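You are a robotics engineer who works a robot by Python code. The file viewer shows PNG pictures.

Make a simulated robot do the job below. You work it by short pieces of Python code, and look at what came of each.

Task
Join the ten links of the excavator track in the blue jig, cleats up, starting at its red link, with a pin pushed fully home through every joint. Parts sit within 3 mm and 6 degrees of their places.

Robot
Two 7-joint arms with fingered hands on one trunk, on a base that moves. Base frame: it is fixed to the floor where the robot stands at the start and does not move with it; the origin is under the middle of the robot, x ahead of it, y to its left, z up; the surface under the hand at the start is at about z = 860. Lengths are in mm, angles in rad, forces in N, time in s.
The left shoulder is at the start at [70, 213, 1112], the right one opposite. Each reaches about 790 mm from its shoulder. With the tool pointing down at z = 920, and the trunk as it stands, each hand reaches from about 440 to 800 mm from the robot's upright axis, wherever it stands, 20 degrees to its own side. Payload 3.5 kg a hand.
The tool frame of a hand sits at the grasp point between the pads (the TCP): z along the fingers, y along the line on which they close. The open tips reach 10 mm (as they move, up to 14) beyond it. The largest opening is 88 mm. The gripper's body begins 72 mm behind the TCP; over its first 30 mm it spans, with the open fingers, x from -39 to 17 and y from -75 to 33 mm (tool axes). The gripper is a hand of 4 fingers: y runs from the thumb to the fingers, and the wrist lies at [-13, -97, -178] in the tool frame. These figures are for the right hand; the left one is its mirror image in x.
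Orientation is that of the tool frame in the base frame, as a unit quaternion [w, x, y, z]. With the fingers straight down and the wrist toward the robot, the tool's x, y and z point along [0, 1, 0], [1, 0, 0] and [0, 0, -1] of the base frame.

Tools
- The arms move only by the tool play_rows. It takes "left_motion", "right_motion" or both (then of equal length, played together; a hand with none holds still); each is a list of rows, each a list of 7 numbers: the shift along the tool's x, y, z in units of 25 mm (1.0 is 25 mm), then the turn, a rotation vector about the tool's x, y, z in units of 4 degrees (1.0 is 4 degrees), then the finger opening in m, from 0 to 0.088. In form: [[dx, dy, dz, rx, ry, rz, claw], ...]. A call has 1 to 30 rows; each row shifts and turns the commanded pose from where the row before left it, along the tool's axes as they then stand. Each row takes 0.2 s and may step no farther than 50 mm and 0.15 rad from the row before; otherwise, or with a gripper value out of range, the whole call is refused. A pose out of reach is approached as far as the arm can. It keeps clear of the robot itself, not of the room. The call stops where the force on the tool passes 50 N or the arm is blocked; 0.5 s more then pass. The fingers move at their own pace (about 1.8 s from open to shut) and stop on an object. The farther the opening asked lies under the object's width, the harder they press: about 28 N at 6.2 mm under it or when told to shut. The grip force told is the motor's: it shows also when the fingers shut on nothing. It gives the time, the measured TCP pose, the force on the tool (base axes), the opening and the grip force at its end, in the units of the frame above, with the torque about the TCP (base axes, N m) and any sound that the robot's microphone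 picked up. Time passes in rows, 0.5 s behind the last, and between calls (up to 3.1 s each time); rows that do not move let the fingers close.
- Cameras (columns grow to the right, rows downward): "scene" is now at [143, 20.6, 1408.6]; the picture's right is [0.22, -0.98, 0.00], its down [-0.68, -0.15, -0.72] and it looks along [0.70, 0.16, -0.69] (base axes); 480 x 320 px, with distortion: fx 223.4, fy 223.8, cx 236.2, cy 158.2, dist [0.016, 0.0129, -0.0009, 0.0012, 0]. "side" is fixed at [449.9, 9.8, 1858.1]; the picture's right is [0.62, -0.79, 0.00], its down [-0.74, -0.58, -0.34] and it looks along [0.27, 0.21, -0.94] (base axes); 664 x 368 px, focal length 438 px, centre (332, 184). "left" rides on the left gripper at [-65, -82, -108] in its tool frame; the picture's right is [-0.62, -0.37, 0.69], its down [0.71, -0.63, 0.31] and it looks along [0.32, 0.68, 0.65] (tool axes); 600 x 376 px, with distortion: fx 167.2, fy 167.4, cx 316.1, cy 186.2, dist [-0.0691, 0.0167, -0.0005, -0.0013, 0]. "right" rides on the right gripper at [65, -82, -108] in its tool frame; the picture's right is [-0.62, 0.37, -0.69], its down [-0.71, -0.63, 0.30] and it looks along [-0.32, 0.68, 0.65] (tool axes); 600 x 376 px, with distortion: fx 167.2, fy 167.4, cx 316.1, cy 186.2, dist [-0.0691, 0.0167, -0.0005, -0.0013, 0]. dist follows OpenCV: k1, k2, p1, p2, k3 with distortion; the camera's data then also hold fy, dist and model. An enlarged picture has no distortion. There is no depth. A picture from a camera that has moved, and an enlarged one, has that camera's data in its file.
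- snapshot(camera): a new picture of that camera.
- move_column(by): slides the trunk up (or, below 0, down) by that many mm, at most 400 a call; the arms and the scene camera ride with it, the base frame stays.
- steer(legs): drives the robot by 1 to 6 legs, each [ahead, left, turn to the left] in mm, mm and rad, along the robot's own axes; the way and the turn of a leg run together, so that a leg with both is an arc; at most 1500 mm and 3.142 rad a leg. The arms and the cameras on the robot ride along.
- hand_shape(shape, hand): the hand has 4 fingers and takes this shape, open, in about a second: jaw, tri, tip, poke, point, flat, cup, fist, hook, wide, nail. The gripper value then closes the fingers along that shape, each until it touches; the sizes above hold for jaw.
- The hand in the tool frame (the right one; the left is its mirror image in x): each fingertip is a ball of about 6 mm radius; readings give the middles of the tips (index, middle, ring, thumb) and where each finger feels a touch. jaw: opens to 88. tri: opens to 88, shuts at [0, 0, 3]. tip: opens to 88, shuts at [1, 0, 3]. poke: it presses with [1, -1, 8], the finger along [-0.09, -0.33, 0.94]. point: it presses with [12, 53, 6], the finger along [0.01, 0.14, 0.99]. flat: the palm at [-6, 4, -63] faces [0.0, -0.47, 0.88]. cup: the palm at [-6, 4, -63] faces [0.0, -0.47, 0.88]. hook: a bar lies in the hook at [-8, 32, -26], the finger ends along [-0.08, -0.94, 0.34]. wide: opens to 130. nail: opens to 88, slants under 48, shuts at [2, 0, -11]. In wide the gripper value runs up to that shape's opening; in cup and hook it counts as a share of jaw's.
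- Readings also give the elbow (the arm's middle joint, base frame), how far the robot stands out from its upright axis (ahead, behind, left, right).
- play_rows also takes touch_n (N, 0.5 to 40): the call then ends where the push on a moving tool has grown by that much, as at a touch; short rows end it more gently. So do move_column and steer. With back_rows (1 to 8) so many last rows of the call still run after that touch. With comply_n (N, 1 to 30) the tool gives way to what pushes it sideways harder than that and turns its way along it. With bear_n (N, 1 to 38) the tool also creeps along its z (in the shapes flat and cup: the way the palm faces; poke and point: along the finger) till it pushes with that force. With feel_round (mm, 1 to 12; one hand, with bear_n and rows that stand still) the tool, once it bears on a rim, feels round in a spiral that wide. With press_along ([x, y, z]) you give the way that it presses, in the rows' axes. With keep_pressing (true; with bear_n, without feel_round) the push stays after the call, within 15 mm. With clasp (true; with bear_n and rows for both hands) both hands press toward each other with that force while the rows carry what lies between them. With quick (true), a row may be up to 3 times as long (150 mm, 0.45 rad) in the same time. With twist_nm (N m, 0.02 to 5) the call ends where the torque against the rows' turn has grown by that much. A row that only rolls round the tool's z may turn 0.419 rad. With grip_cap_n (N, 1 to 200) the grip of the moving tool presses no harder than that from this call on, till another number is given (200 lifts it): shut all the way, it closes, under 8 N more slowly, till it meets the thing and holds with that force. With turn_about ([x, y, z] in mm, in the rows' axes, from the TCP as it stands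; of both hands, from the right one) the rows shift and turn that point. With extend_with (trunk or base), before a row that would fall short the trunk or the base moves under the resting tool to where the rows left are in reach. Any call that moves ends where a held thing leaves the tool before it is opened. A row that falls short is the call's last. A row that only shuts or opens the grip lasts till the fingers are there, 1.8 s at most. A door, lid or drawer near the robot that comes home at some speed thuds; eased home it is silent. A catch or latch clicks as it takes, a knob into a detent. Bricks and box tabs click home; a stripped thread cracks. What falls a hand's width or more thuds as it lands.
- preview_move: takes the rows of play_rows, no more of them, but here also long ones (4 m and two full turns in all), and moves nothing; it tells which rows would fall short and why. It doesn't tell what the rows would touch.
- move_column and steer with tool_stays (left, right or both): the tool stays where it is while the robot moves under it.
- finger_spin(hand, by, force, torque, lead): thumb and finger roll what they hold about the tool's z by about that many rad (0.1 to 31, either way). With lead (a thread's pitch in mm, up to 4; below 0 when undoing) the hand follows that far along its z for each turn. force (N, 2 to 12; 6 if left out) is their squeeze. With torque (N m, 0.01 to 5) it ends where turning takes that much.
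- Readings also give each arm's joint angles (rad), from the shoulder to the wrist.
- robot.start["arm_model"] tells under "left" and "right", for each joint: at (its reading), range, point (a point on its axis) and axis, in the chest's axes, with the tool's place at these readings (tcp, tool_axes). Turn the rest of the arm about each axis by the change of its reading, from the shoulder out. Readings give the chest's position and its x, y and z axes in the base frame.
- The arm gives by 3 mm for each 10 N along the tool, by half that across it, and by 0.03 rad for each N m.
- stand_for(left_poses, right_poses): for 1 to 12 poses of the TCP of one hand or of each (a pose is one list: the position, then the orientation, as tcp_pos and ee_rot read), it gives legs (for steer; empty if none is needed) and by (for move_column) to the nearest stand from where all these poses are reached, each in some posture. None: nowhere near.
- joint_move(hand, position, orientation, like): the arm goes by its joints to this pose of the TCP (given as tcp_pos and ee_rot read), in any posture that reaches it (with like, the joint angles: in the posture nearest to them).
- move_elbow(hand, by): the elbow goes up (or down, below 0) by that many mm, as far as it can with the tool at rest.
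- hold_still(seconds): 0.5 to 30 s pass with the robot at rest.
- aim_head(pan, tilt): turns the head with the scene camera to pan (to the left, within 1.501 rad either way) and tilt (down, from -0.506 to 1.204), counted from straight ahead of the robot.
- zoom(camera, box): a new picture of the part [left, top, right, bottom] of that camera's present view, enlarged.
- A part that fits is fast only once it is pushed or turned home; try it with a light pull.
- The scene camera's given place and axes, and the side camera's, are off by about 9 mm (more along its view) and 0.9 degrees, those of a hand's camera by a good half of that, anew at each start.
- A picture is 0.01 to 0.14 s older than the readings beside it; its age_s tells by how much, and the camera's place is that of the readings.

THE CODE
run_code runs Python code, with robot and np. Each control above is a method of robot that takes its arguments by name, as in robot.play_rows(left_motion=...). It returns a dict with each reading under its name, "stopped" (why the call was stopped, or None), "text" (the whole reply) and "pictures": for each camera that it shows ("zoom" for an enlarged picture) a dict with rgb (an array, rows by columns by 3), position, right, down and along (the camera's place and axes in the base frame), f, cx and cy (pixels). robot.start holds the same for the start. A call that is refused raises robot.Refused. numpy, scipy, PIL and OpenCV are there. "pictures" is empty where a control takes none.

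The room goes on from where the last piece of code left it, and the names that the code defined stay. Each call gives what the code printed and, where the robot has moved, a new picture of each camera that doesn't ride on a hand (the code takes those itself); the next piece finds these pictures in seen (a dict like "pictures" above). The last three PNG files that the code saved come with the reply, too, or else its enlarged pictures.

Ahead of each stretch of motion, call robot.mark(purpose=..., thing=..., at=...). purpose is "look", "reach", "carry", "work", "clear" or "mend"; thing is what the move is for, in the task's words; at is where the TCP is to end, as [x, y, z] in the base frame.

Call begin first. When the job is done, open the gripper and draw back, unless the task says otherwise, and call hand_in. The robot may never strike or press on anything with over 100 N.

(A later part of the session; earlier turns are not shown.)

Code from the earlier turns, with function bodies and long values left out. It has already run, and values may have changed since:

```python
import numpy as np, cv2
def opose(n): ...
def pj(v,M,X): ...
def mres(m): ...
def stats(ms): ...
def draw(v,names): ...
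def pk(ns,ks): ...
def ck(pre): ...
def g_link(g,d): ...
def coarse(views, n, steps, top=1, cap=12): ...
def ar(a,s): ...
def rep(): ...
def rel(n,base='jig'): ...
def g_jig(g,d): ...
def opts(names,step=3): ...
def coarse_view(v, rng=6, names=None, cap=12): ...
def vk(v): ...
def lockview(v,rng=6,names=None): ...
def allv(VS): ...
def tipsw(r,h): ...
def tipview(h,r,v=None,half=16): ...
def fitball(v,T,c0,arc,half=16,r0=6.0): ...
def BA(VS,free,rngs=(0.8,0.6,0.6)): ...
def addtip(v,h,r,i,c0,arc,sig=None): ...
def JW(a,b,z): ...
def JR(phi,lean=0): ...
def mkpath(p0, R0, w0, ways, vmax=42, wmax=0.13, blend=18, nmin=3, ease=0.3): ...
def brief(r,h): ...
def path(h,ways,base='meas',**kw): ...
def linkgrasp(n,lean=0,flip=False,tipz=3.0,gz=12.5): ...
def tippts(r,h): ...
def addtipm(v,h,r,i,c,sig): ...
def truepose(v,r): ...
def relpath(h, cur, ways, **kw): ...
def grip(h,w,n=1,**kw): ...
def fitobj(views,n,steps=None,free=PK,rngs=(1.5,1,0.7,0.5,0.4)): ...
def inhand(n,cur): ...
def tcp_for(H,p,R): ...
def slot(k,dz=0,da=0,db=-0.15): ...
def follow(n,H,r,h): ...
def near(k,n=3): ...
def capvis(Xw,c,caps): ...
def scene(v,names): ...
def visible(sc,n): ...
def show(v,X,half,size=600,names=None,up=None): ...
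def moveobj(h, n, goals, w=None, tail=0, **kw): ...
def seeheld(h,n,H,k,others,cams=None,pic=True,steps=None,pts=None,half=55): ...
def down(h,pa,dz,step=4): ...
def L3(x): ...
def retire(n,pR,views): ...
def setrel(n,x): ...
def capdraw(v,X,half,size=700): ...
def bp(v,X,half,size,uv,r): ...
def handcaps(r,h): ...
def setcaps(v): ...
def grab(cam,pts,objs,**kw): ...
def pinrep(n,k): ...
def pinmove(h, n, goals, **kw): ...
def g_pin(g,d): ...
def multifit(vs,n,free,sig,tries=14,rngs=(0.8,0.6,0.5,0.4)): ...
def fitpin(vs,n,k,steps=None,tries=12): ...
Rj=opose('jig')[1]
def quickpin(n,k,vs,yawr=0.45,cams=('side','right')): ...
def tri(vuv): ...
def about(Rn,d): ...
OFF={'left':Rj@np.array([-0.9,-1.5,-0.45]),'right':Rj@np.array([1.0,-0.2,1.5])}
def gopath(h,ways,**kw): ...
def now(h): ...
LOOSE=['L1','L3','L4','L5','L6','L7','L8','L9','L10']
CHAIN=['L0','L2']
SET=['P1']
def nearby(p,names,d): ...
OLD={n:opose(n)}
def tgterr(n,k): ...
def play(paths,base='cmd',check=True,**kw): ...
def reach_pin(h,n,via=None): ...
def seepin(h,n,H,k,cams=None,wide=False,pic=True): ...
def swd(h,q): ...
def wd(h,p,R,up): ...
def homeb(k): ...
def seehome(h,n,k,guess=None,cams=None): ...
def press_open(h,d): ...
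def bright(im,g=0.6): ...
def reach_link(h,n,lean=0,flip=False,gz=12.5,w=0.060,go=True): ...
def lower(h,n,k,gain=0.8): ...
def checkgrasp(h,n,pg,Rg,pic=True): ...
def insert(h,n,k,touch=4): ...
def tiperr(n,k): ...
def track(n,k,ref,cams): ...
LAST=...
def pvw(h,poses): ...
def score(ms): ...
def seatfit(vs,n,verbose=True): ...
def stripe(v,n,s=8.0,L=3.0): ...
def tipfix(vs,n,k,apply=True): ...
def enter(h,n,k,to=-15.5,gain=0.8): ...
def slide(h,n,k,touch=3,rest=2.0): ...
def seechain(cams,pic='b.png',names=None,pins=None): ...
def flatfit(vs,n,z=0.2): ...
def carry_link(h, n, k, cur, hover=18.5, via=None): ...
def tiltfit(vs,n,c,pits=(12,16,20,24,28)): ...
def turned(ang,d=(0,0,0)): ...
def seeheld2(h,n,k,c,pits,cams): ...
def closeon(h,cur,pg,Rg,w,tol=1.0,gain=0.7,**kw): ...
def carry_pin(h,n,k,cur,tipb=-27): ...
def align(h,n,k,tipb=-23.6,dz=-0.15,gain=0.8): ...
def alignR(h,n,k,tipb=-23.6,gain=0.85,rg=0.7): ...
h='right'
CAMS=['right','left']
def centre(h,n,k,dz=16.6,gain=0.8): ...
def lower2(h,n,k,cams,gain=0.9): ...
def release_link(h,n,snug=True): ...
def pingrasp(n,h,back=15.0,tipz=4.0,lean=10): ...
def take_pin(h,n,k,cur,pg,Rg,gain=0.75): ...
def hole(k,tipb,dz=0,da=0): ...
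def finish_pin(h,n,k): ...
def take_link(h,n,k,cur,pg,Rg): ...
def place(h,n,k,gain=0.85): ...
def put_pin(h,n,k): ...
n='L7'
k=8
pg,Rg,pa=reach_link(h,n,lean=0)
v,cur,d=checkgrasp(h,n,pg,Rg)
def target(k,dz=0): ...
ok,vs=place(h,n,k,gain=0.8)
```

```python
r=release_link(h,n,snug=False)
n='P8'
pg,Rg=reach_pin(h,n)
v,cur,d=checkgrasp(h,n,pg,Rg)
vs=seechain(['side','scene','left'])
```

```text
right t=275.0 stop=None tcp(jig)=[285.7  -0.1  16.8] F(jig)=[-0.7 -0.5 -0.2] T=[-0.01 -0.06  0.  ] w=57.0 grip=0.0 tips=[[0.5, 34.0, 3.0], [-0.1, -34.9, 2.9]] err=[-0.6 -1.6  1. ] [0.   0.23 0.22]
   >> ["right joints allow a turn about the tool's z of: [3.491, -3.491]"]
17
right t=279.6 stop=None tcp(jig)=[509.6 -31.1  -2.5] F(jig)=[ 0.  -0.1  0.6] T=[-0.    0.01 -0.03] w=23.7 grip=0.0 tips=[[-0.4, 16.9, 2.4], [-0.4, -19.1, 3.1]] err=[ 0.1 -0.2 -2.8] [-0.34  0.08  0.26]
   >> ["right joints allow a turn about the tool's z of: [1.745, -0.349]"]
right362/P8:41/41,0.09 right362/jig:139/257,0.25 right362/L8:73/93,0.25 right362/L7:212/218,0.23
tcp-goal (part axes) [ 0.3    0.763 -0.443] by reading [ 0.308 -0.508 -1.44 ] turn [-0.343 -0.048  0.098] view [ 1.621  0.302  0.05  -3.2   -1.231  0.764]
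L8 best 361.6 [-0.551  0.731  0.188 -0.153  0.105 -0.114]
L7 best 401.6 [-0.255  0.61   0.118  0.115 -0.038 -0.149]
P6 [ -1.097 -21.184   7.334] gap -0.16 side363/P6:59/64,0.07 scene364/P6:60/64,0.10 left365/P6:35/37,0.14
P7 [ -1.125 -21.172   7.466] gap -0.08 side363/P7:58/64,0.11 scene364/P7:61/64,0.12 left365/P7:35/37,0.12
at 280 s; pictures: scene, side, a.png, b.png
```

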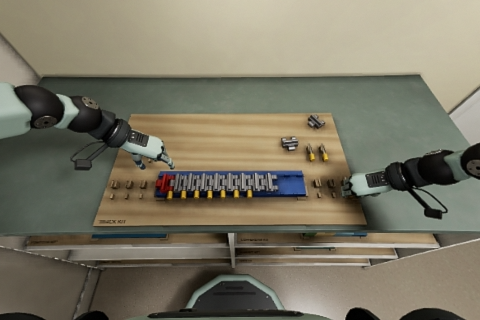

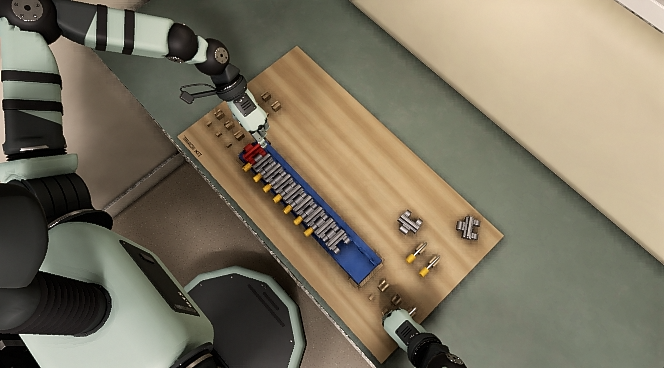

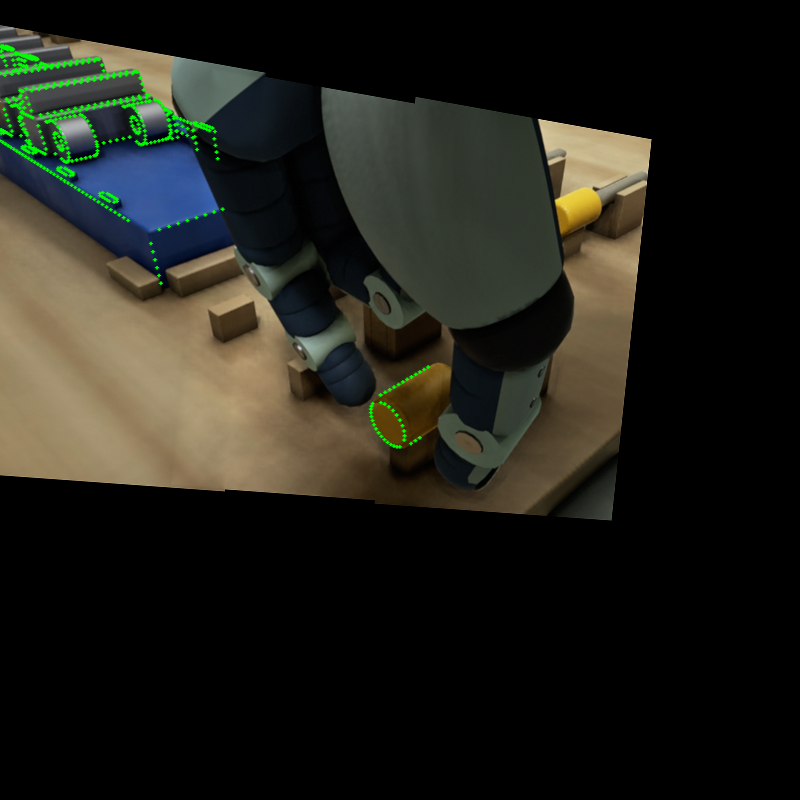

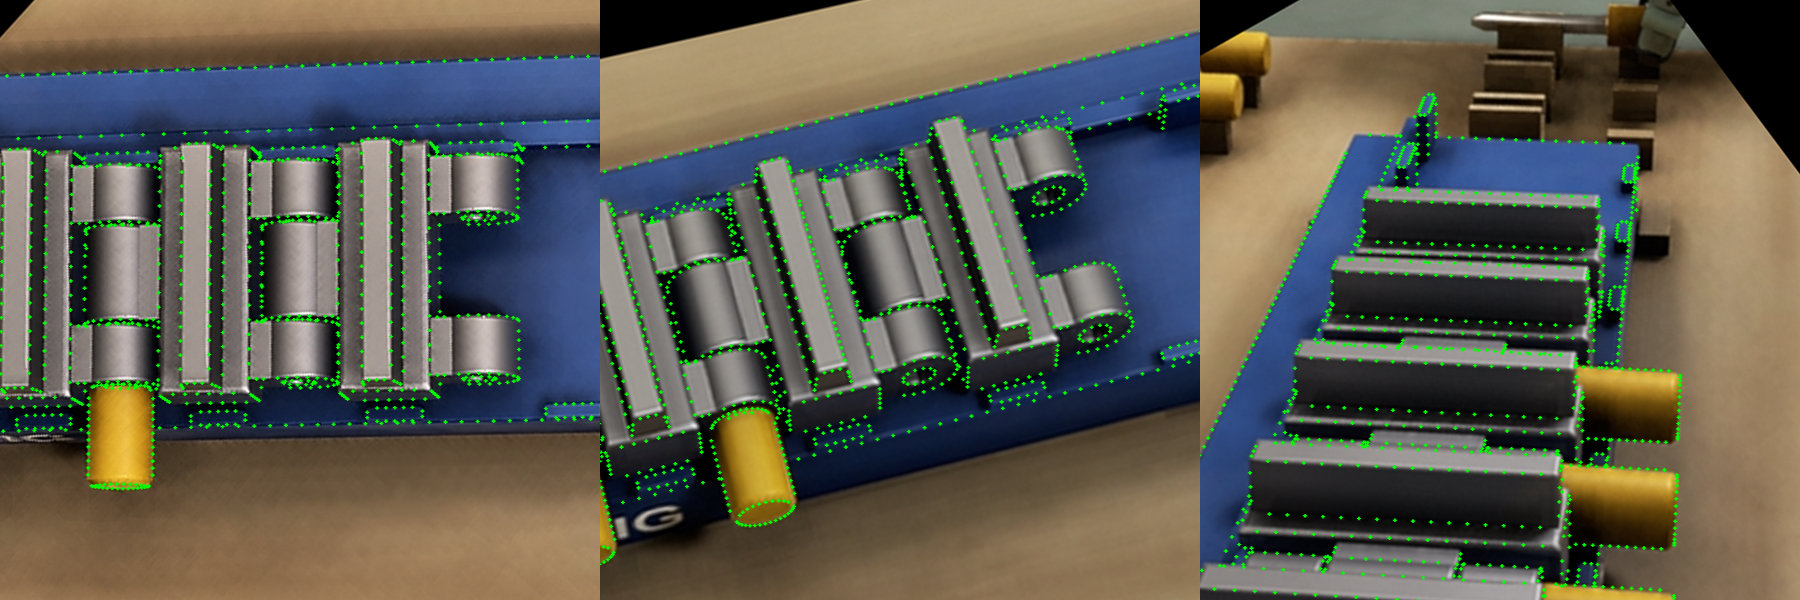

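```python
vs=take_pin(h,n,k,cur,pg,Rg,gain=0.8)
e=tipfix(vs,n,k)
cur=truepose(vs[0],LAST); p,R=opose(n); print('15 behind in hand',cur[1].T@(p-15*R[:,1]-cur[0]),'axis',cur[1].T@R[:,1])
```

```text
right t=281.1 stop=None tcp(jig)=[509.2 -31.2  -2.1] F(jig)=[-0.4 -0.8  0.6] T=[-0.01 -0.03  0.02] w=7.2 grip=4.9 tips=[[1.1, 11.2, 4.4], [0.0, -10.3, 3.5]] err=[-0.3 -0.3 -2.4] [-0.34  0.08  0.26]
   >> ['right_touch: [[1.1, 6.8, 4.0], -, -, [0.4, -6.1, 3.2]]', "right joints allow a turn about the tool's z of: [1.745, -0.349]"]
14 tip path: [510  27  -2] [510  27  10] [507  17  20] [500 -11  21] [486 -34  22] [454 -34  21] [422 -34  20] [390 -34  19] [358 -34  18] [326 -34  18] [297 -34  17] [277 -34  16] [270 -30  10] [269 -27   8]
right t=285.0 stop=None tcp(jig)=[269.5 -86.9  12. ] F(jig)=[-0.4  0.  -0.1] T=[-0.02 -0.    0.02] w=8.1 grip=5.3 tips=[[1.2, 10.8, 3.0], [0.0, -10.3, 3.5]] err=[ 0.3 -1.5 -0.7] [-0.32  0.06  0.09]
   >> ['right_touch: [[0.8, 6.9, 4.4], -, -, [0.9, -6.7, 5.1]]', "right joints allow a turn about the tool's z of: [0.175, -1.92]"]
[np.float64(135.5), np.float64(120.4), np.float64(135.5)] right366/P8:39/41,0.06 side367/P8:35/37,0.09 left368/P8:87/89,0.10
P8 tip da=-1.20 b=-28.57 z=6.86 | rear da=-0.90 b=-91.67 z=6.71 | face b=-71.17 yaw=0.3 up=0.1
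hole da [-0.53 -0.    8.1 ]
stripe side -0.32 (w 2.0, 249) other 0.97 (w 1.1, 208)
tip off hole [ -0.597 -28.566  -1.277]
15 behind in hand [0.68  0.087 4.286] axis [-0.978 -0.     0.207]
at 285 s; pictures: scene, side, a.png, b.png
```

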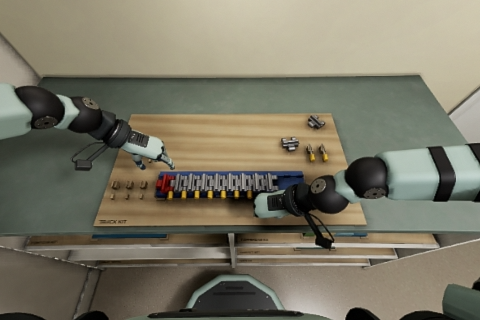

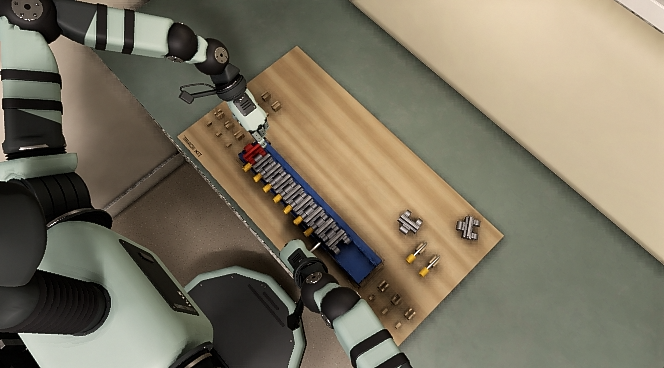

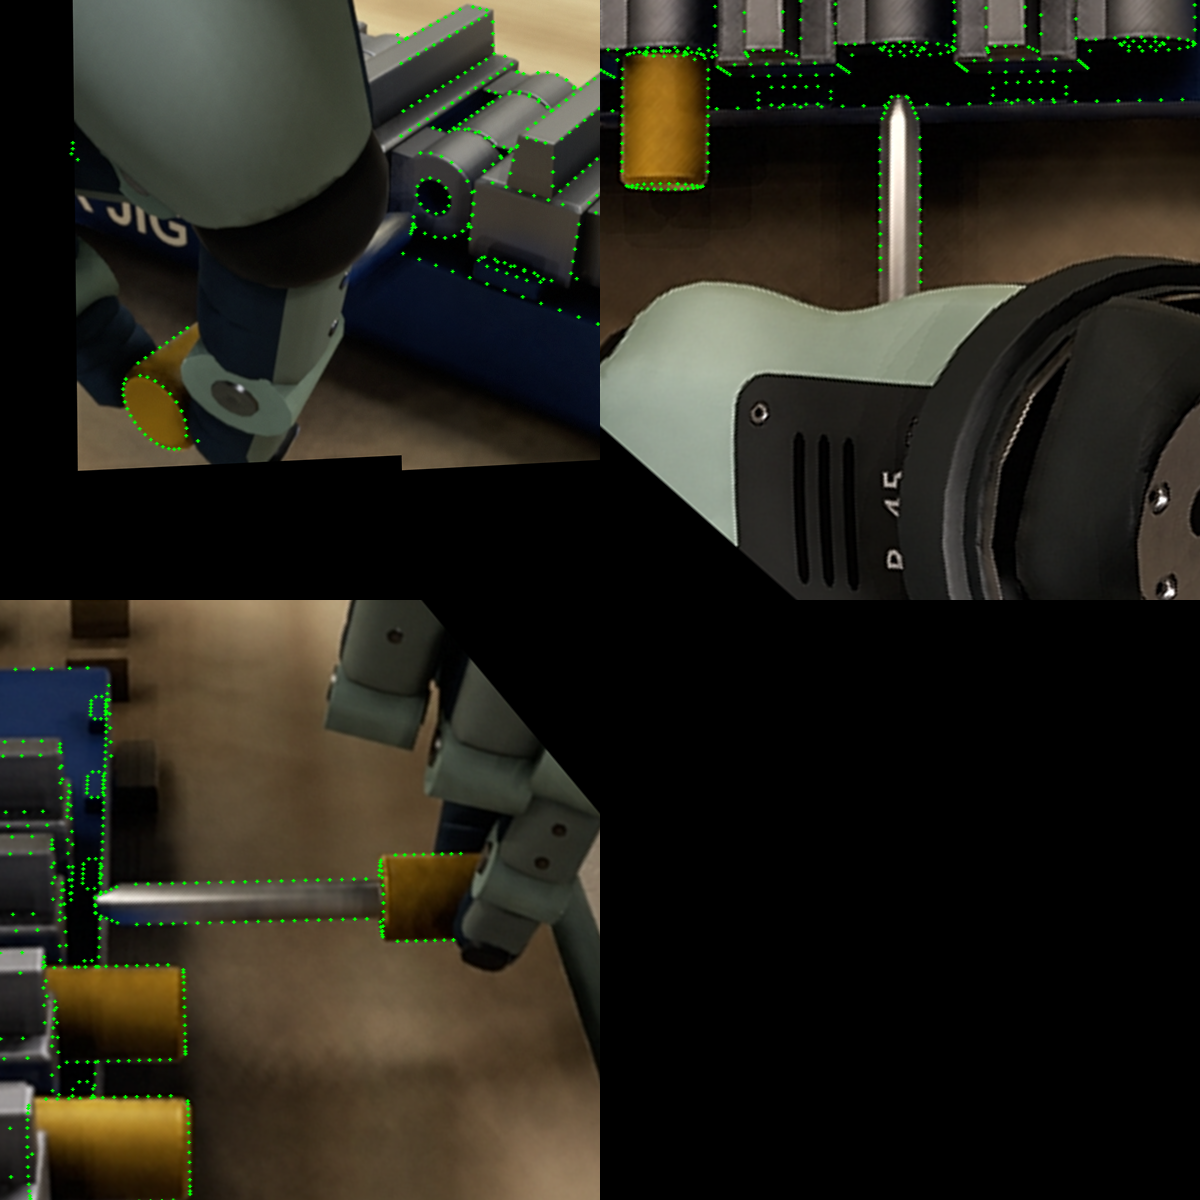

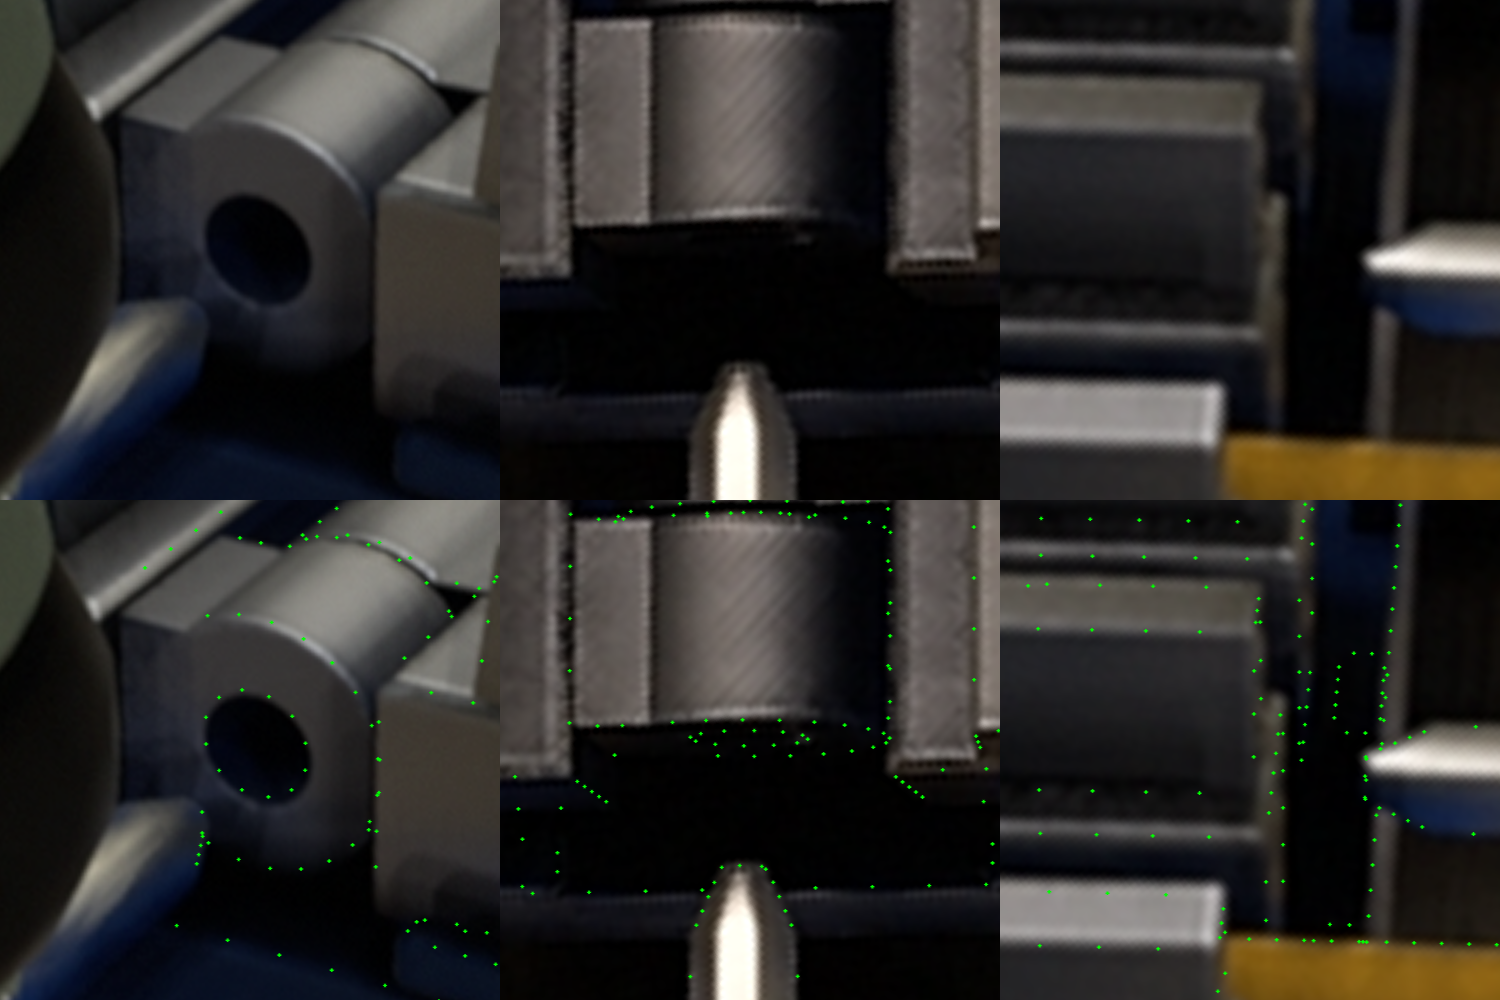

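```python
def put_pin(h,n,k):
    vs=align(h,n,k,tipb=-23.2,dz=-0.2,gain=0.6); e=tiperr(n,k)
    if np.hypot(e[0],e[2])>1.3: print('OFF AT MOUTH'); return False
    e=enter(h,n,k,to=-15.5,gain=0.9); print(e)
    if e[1]<-18.2 or np.hypot(e[0],e[2])>1.6: print('NOT ENTERED'); return False
    return finish_pin(h,n,k)
print(put_pin(h,n,k))
```

```text
right t=285.7 stop=None tcp(jig)=[269.2 -79.8  13.1] F(jig)=[-0.8  0.3 -0.1] T=[ 0.01  0.   -0.01] w=8.1 grip=4.8 tips=[[1.2, 10.8, 3.0], [0.0, -10.3, 3.5]] err=[-0.3  0.2 -0.2] [-0.32  0.06  0.09]
   >> ['right_touch: [[1.3, 6.8, 4.4], -, -, [1.9, -5.8, 4.6]]', "right joints allow a turn about the tool's z of: [0.349, -1.92]"]
[np.float64(115.7), np.float64(84.1), np.float64(115.7)] right369/P8:35/37,0.07 side370/P8:32/34,0.07 left371/P8:75/81,0.10
P8 tip da=-1.54 b=-22.71 z=7.59 | rear da=-1.12 b=-85.81 z=7.62 | face b=-65.31 yaw=0.4 up=-0.0
hole da [-0.53 -0.    8.1 ]
stripe side -0.25 (w 2.0, 244) other 1.15 (w 1.2, 226)
tip off hole [ -0.856 -22.706  -0.577]
right t=286.6 stop=None tcp(jig)=[270.9 -74.3  13.6] F(jig)=[-1.7  0.1  0.1] T=[-0.02 -0.01  0.  ] w=8.1 grip=5.0 tips=[[1.2, 10.8, 3.0], [0.0, -10.3, 3.5]] err=[ 0.5 -1.5 -0.1] [-0.32  0.06  0.09]
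   >> ['right_touch: [[1.6, 7.3, 4.1], -, -, [1.0, -5.6, 4.6]]', "right joints allow a turn about the tool's z of: [0.349, -1.745]"]
right372/P8:34/35,0.05 side373/P8:24/24,0.06 left374/P8:71/74,0.09
P8 tip da=-0.32 b=-15.95 z=7.60 | rear da=0.26 b=-79.05 z=7.22 | face b=-58.55 yaw=0.5 up=0.3
[  0.208 -15.954  -0.505]
head off [ 0.739 -0.845]
right t=288.7 stop=None tcp(jig)=[269.7 -37.3  13. ] F(jig)=[ 0.2  0.3 -0.4] T=[ 0.01 -0.01  0.  ] w=9.5 grip=4.9 tips=[[1.2, 10.8, 3.0], [1.5, -9.4, 2.4]] err=[ 0.   0.3 -1.4] [-0.32  0.06  0.09]
   >> ['right_touch: [[0.9, 6.8, 3.9], -, -, [1.3, -6.6, 3.3]]', "right joints allow a turn about the tool's z of: [0.873, -1.745]"]
travel 37.0 of 35.2
right375/P8:34/35,0.06 left377/P8:14/17,0.06
P8 face [ -0.841 -22.757   8.568] home -21.32
right t=289.4 stop=None tcp(jig)=[269.7 -35.9  14.7] F(jig)=[ 0.5 -0.8 -0.3] T=[-0.01  0.01 -0.03] w=9.5 grip=5.4 tips=[[1.2, 10.8, 3.0], [1.5, -9.4, 2.4]] err=[ 0.  -1.6  0.3] [-0.43  0.06  0.09]
   >> ['right_touch: [[1.5, 7.3, 3.8], -, -, [1.1, -6.0, 4.2]]', "right joints allow a turn about the tool's z of: [0.873, -1.745]"]
right t=291.3 stop=None tcp(jig)=[270.  -39.2  13.9] F(jig)=[ 0.1 -0.8 -0.3] T=[0.04 0.01 0.01] w=18.2 grip=0.0 tips=[[1.2, 16.0, 2.9], [-0.2, -16.2, 3.3]] err=[ 0.3 -1.9 -1.5] [-0.33  0.19 -0.01]
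   >> ["right joints allow a turn about the tool's z of: [0.873, -1.745]"]
right378/P8:38/38,0.05 left380/P8:14/14,0.17
P8 face [ -0.065 -21.434   7.351] home -21.32
True
at 291 s; pictures: scene, side, b.png, a.png
```

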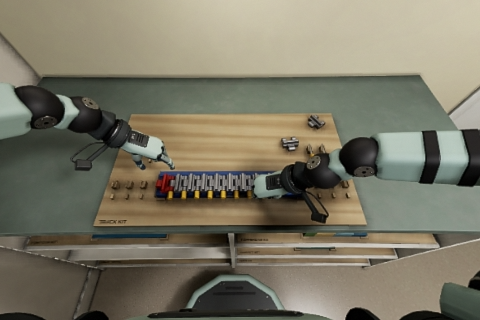

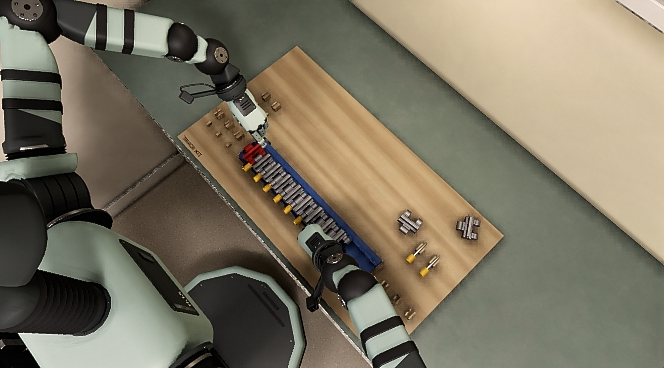

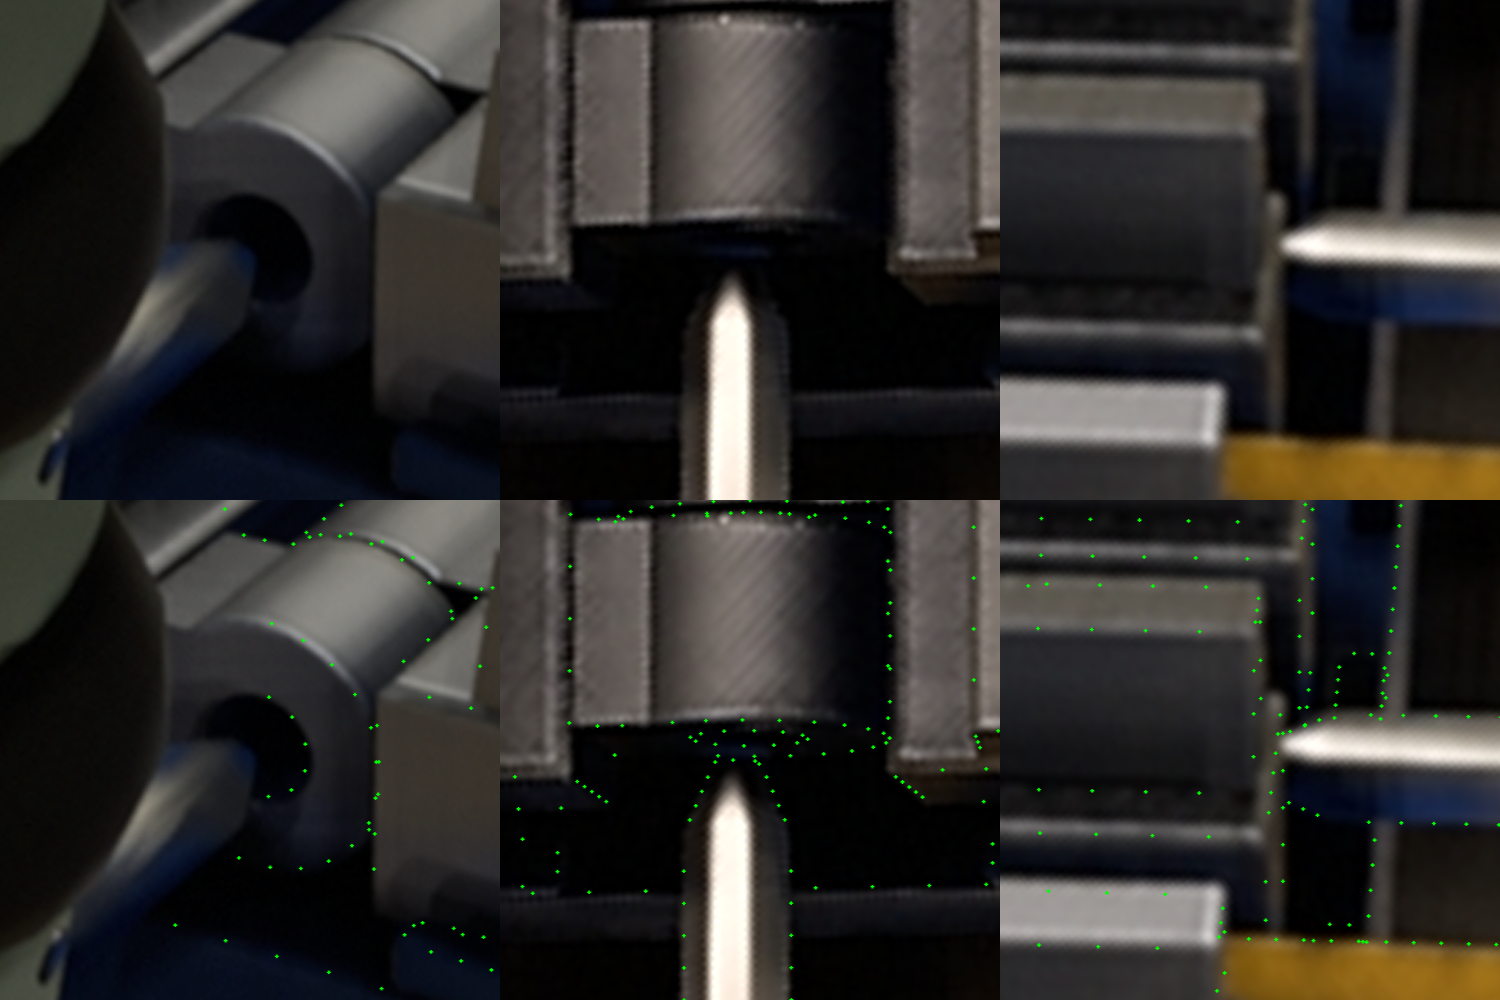

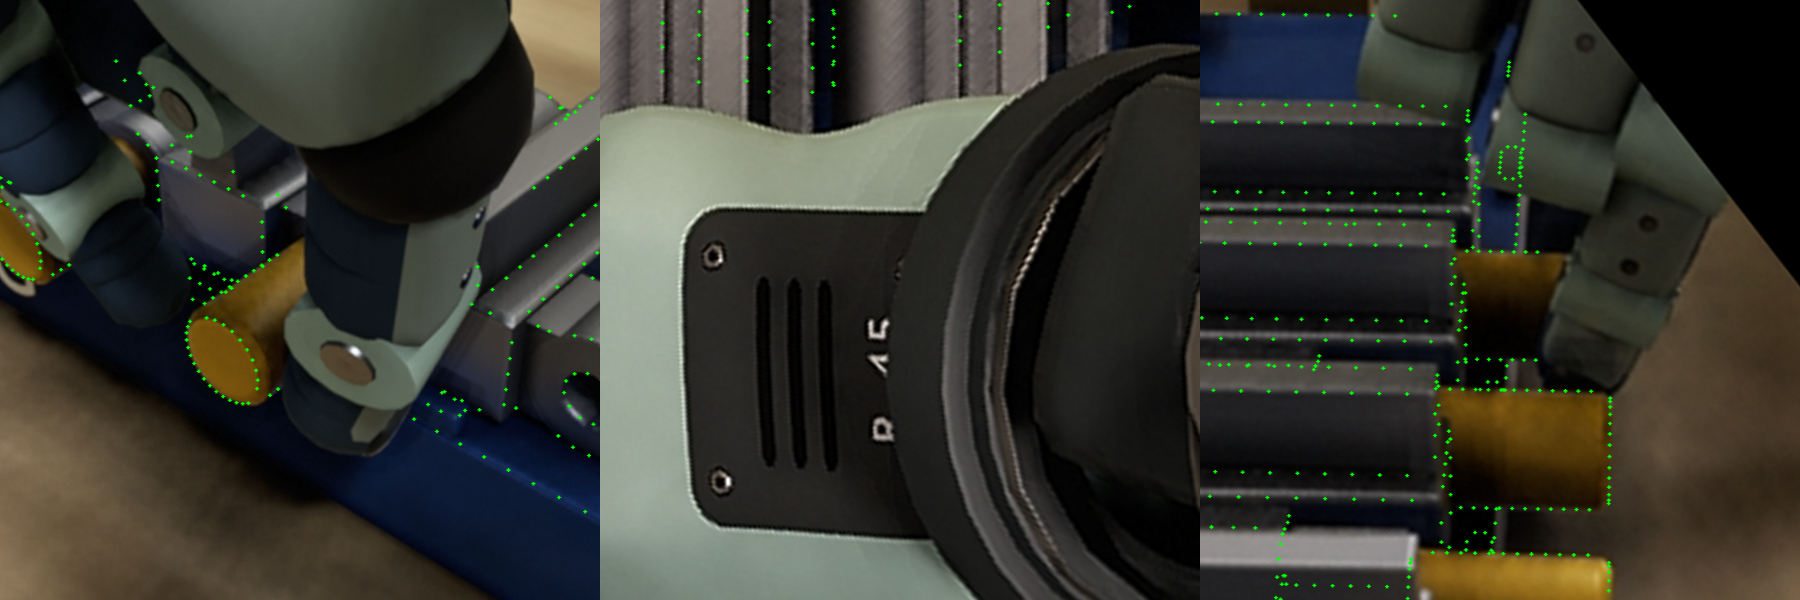

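```python
n='L9'; k=9
pg,Rg,pa=reach_link(h,n,lean=0)
v,cur,d=checkgrasp(h,n,pg,Rg)
vs=seechain(['side','scene','left'])
```

```text
11
right t=293.9 stop=None tcp(jig)=[369.5 150.7  -6. ] F(jig)=[-0.6 -0.8  0.9] T=[ 0.   -0.01  0.05] w=62.0 grip=0.2 tips=[[-0.1, 36.2, 3.4], [-0.1, -36.5, 2.8]] err=[-1.7 -1.1 -1.7] [-0.34 -0.05  0.12]
   >> ["right joints allow a turn about the tool's z of: [3.316, -0.698]"]
right381/L9:169/181,0.08 right381/P9:97/104,0.06 right381/P10:94/99,0.04 right381/L10:16/17,0.04
tcp-goal (part axes) [ 0.308  2.231 -1.242] by reading [-1.615  1.891 -0.121] turn [-0.065  0.348  0.063] view [ 0.641  1.31   1.622 -1.273 -0.486  0.343]
L8 best 319.1 [-0.313  0.761  0.284 -0.112  0.136  0.237]
L7 best 394.2 [-0.285  0.597  0.117  0.101  0.075  0.052]
P7 [ -1.044 -21.329   7.352] gap 0.08 side382/P7:60/64,0.13 scene383/P7:61/64,0.09 left384/P7:35/38,0.15
P8 [ -0.258 -21.323   7.324] gap 0.05 side382/P8:60/64,0.12 scene383/P8:60/64,0.08 left384/P8:32/38,0.19
at 294 s; pictures: scene, side, a.png, b.png
```

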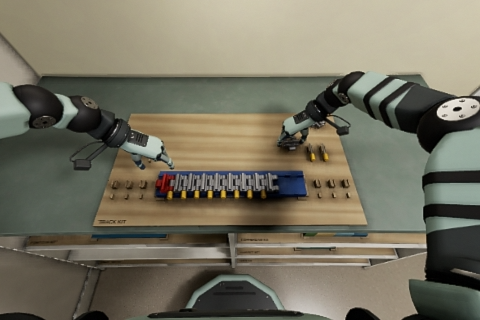

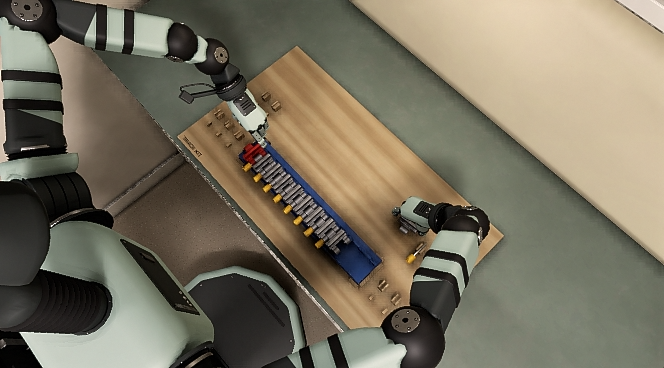

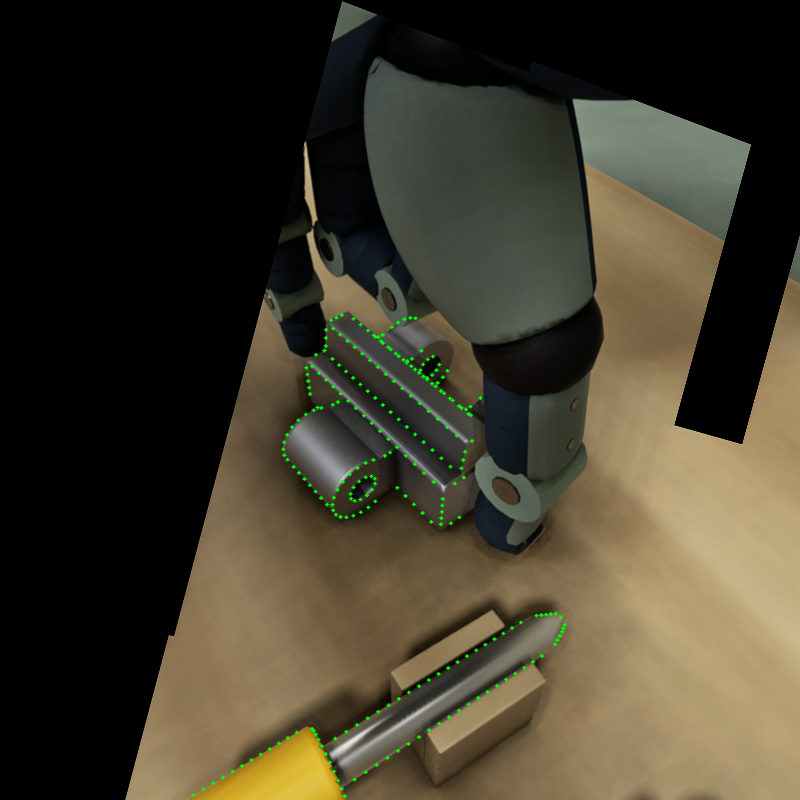

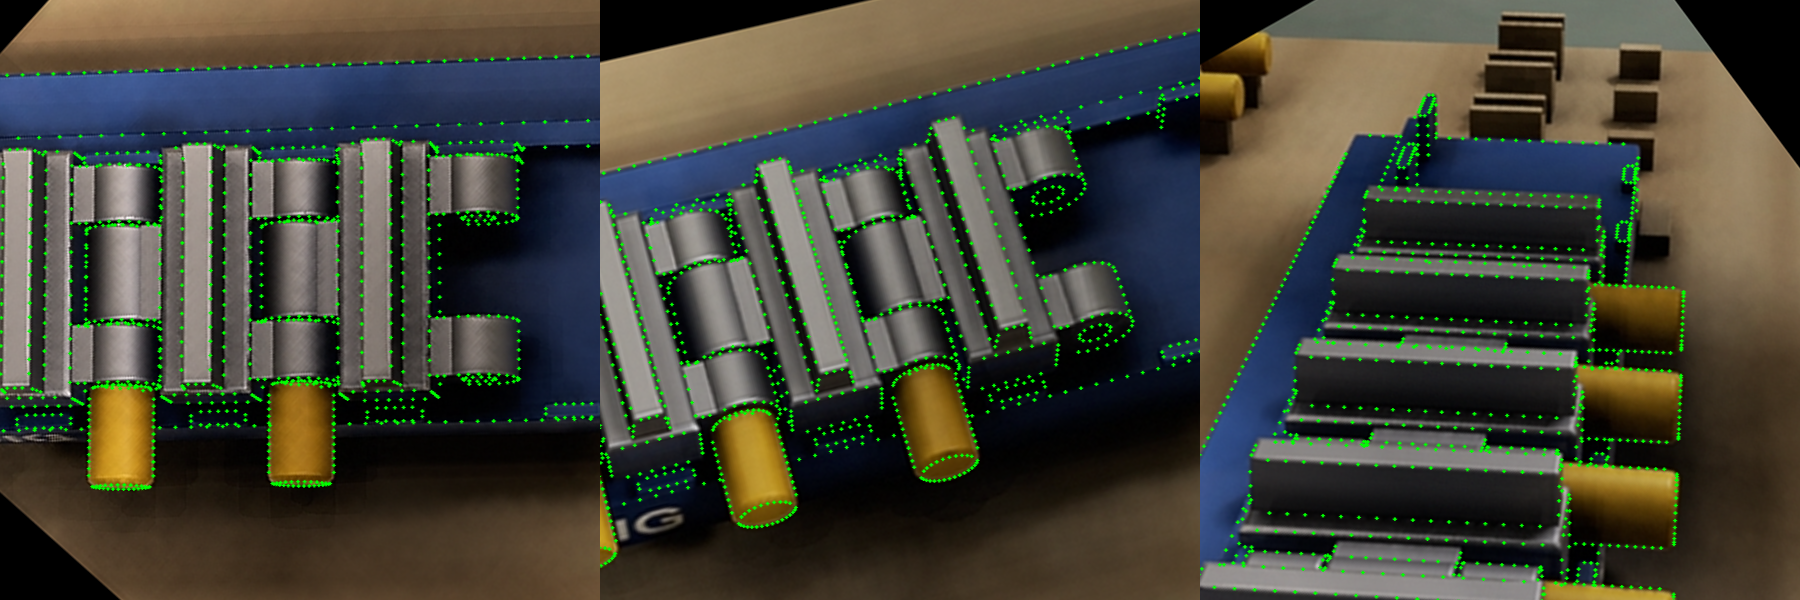

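```python
def take_link(h,n,k,cur,pg,Rg,bias=(1.2,-1.6,0)):
    r,cur=closeon(h,cur,pg,Rg,0.042,tol=1.3)
    assert r[h+'_finger_force']>4
    OLD[n]=opose(n); LOOSE.remove(n)
    p,R=now(h); o=OFF[h].copy()
    pa,H=carry_link(h,n,k,cur,hover=19.5); N=len(pa)
    pa=[(p_-Rj@np.array(bias)*min(1,(i+1)/(0.7*N)),R_,w_) for i,(p_,R_,w_) in enumerate(pa)]
    r=play({h:pa})
    vs=seeheld(h,n,H,k,CHAIN[-3:]+SET[-2:],cams=CAMS); tgterr(n,k); return vs
vs=take_link(h,n,k,cur,pg,Rg)
```

```text
right t=295.6 stop=None tcp(jig)=[372.  150.6  -5.7] F(jig)=[-0.1 -0.5 -0.1] T=[ 0.02  0.   -0.03] w=40.0 grip=9.7 tips=[[0.4, 27.2, 3.0], [0.6, -29.2, 3.2]] err=[-0.8 -1.2 -2.3] [-0.23 -0.03  0.12]
   >> ['right_touch: [[0.2, 24.0, 3.5], -, -, [-0.1, -26.3, 3.1]]', "right joints allow a turn about the tool's z of: [3.316, -0.698]"]
link y in hand 0.0, tips middle -1.0
20
right t=299.9 stop=None tcp(jig)=[322.5   0.2  37.4] F(jig)=[ 0.5  0.5 -1.3] T=[-0.02 -0.01  0.02] w=43.6 grip=7.7 tips=[[0.4, 27.2, 3.0], [0.1, -30.2, 1.2]] err=[-1.5 -1.4 -0.7] [-0.06  0.21  0.36]
   >> ['right_touch: [[0.6, 23.7, 2.9], -, -, [-0.1, -26.7, 1.9]]', "right joints allow a turn about the tool's z of: [3.665, -3.491]"]
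right385/L9:139/156,0.09 left386/L9:148/162,0.22
L9 in jig [323.899  -0.576  21.359   0.149   1.861   0.146]
off target [ 0.099 -0.955 21.059] turn (a,b,z) [0.144 1.862 0.147]
at 300 s; pictures: scene, side, a.png
```

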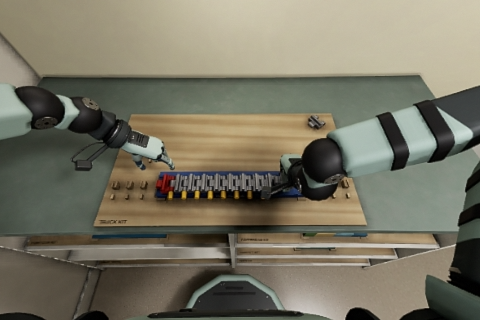

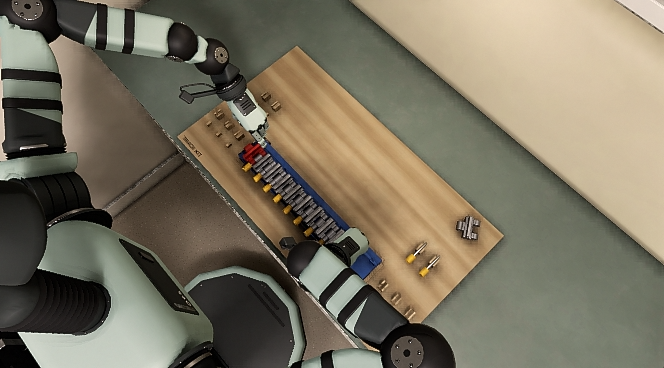

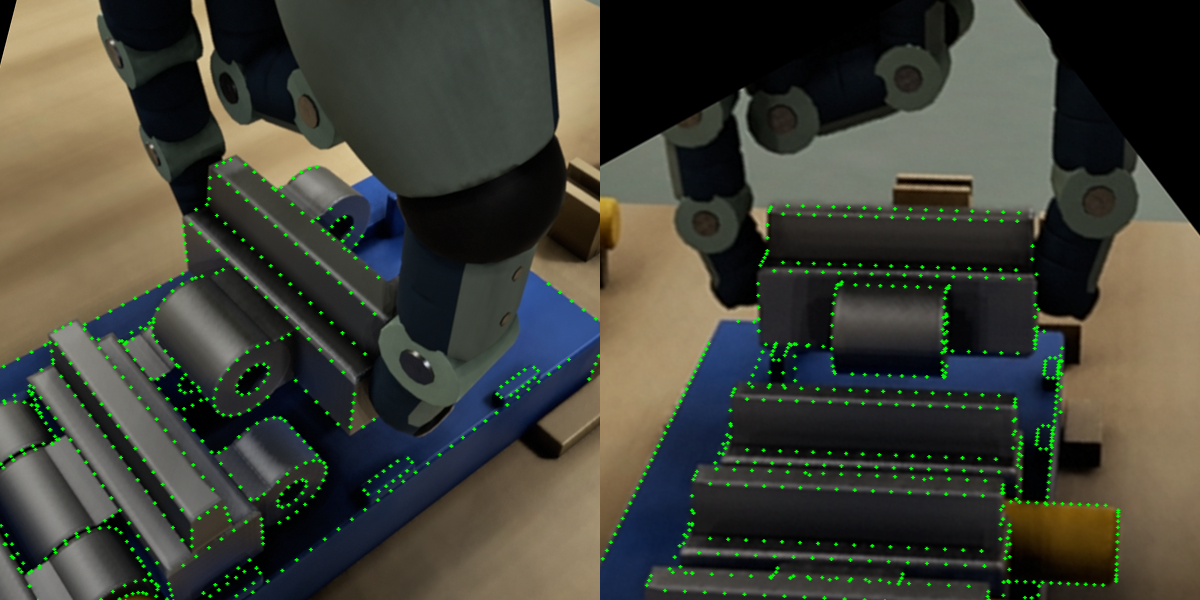

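```python
ok,vs=place(h,n,k,gain=0.9); print(ok)
```

```text
right t=300.8 stop=None tcp(jig)=[323.1   2.4  32.4] F(jig)=[-1.1  0.  -0.1] T=[ 0.   -0.02  0.01] w=43.9 grip=7.3 tips=[[-0.4, 28.4, 3.4], [0.1, -30.2, 1.2]] err=[-0.4 -0.  -1.4] [-0.15 -0.13  0.3 ]
   >> ['right_touch: [[0.2, 24.0, 3.3], -, -, [-0.4, -26.8, 1.3]]', "right joints allow a turn about the tool's z of: [3.665, -3.491]"]
right387/L9:138/160,0.09 left388/L9:132/145,0.25
L9 in jig [323.701   0.587  16.55   -0.581   0.325   0.124]
off target [-0.099  0.208 16.25 ] turn (a,b,z) [ 0.126  0.325 -0.581]
right t=301.4 stop=None tcp(jig)=[323.2   1.5  27.3] F(jig)=[-0.2 -0.  -1.1] T=[-0.    0.01  0.  ] w=43.7 grip=7.7 tips=[[-0.4, 28.4, 3.4], [0.1, -30.2, 1.2]] err=[-0.4 -0.8 -0.9] [-0.06 -0.2   0.31]
   >> ['right_touch: [[-0.1, 24.1, 2.9], -, -, [0.2, -25.2, 2.9]]', "right joints allow a turn about the tool's z of: [3.665, -3.491]"]
right389/L9:136/155,0.08 left390/L9:117/128,0.25
L9 in jig [324.379   0.919  11.368  -0.3     0.905   0.224]
off target [ 0.579  0.54  11.068] turn (a,b,z) [ 0.226  0.905 -0.302]
right t=302.6 stop=None tcp(jig)=[323.1   0.6  16. ] F(jig)=[-0.2  0.3  1.5] T=[0.02 0.03 0.03] w=43.7 grip=11.1 tips=[[-0.5, 26.9, 3.4], [0.2, -30.1, 3.3]] err=[-0.1 -1.4 -0. ] [ 0.09 -0.03  0.04]
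   >> ['right_touch: [[0.4, 25.1, 4.2], -, -, [-0.1, -25.8, 2.5]]', "right joints allow a turn about the tool's z of: [3.665, -3.491]"]
right391/L9:107/117,0.14 left392/L9:88/89,0.16
L9 in jig [323.481  -0.556   1.129   1.581   0.486  -0.11 ]
off target [-0.319 -0.935  0.829] turn (a,b,z) [-0.117  0.485  1.581]
True
at 303 s; pictures: scene, side, a.png
```

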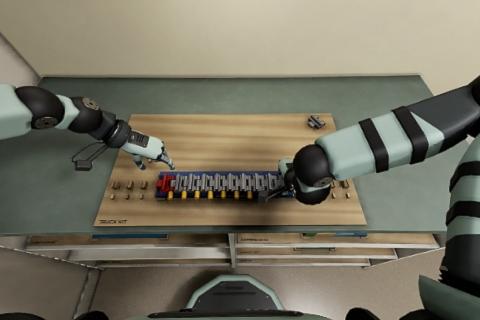

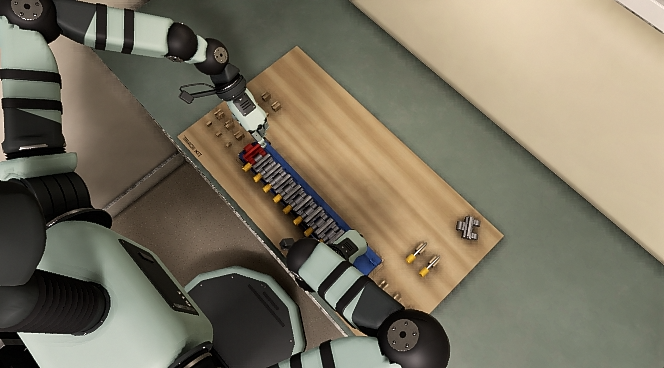

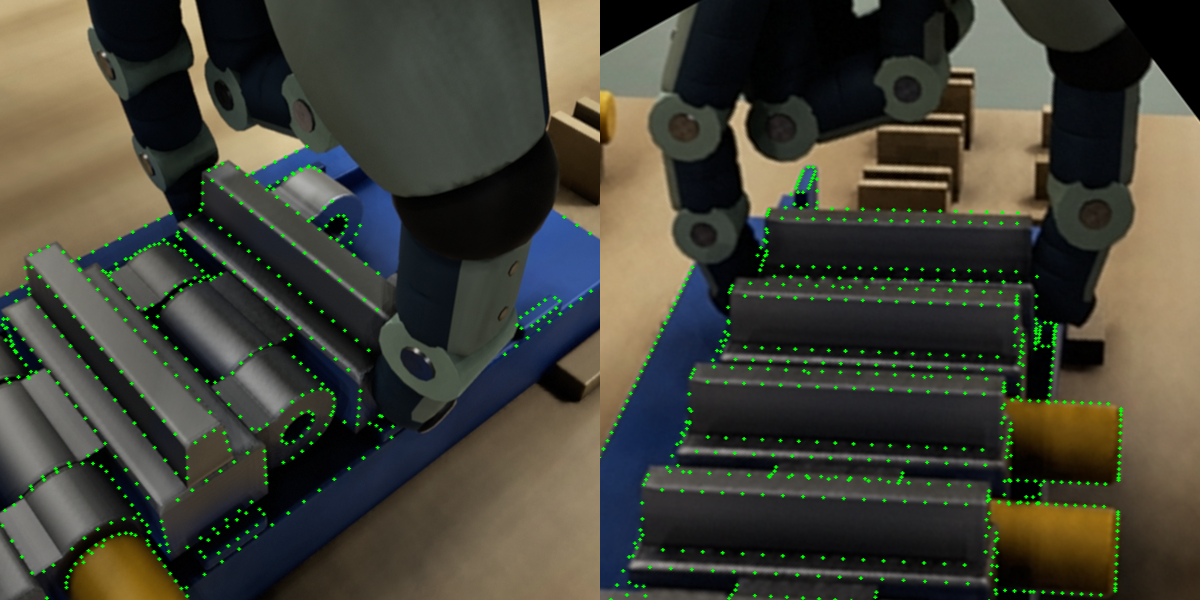

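```python
r=release_link(h,n,snug=False)
n='P9'
pg,Rg=reach_pin(h,n)
v,cur,d=checkgrasp(h,n,pg,Rg)
vs=seechain(['side','scene','left'])
```

```text
right t=304.1 stop=None tcp(jig)=[322.7  -0.   14.4] F(jig)=[-0.3 -0.9  0. ] T=[-0.02 -0.   -0.02] w=58.0 grip=0.1 tips=[[0.2, 34.1, 3.0], [0.2, -35.4, 3.0]] err=[-0.5 -2.  -1.6] [-0.06 -0.2   0.04]
   >> ["right joints allow a turn about the tool's z of: [3.665, -3.491]"]
17
right t=308.4 stop=None tcp(jig)=[430.8  87.6   0.7] F(jig)=[0.5 0.6 0.3] T=[-0.02 -0.   -0.02] w=23.9 grip=0.1 tips=[[0.3, 17.9, 2.8], [-0.4, -19.3, 3.4]] err=[ 0.3 -1.2 -0.5] [-0.21 -0.01  0.02]
   >> ["right joints allow a turn about the tool's z of: [1.745, -2.094]"]
right393/P9:41/41,0.10 right393/P10:106/107,0.12 right393/jig:286/519,0.15 right393/L4:47/50,0.29 right393/L8:34/69,0.09 right393/L7:44/70,0.22 right393/L9:169/211,0.11
tcp-goal (part axes) [ 2.27  -0.193  1.981] by reading [ 1.434 -1.908  1.76 ] turn [-0.013 -0.028  0.024] view [ 0.369  1.574  0.075 -1.383  1.945 -2.606]
L7 best 347.5 [-0.046  0.24   0.048 -0.291 -0.338 -0.361]
L9 best 386.7 [ 0.041  0.005  0.031  1.107  0.203 -0.007]
P7 [ -1.04  -21.136   7.471] gap -0.12 side394/P7:59/64,0.14 scene395/P7:62/64,0.20 left396/P7:35/37,0.13
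P8 [ -0.245 -21.129   7.329] gap -0.15 side394/P8:58/64,0.09 scene395/P8:63/64,0.16 left396/P8:35/37,0.15
at 308 s; pictures: scene, side, a.png, b.png
```

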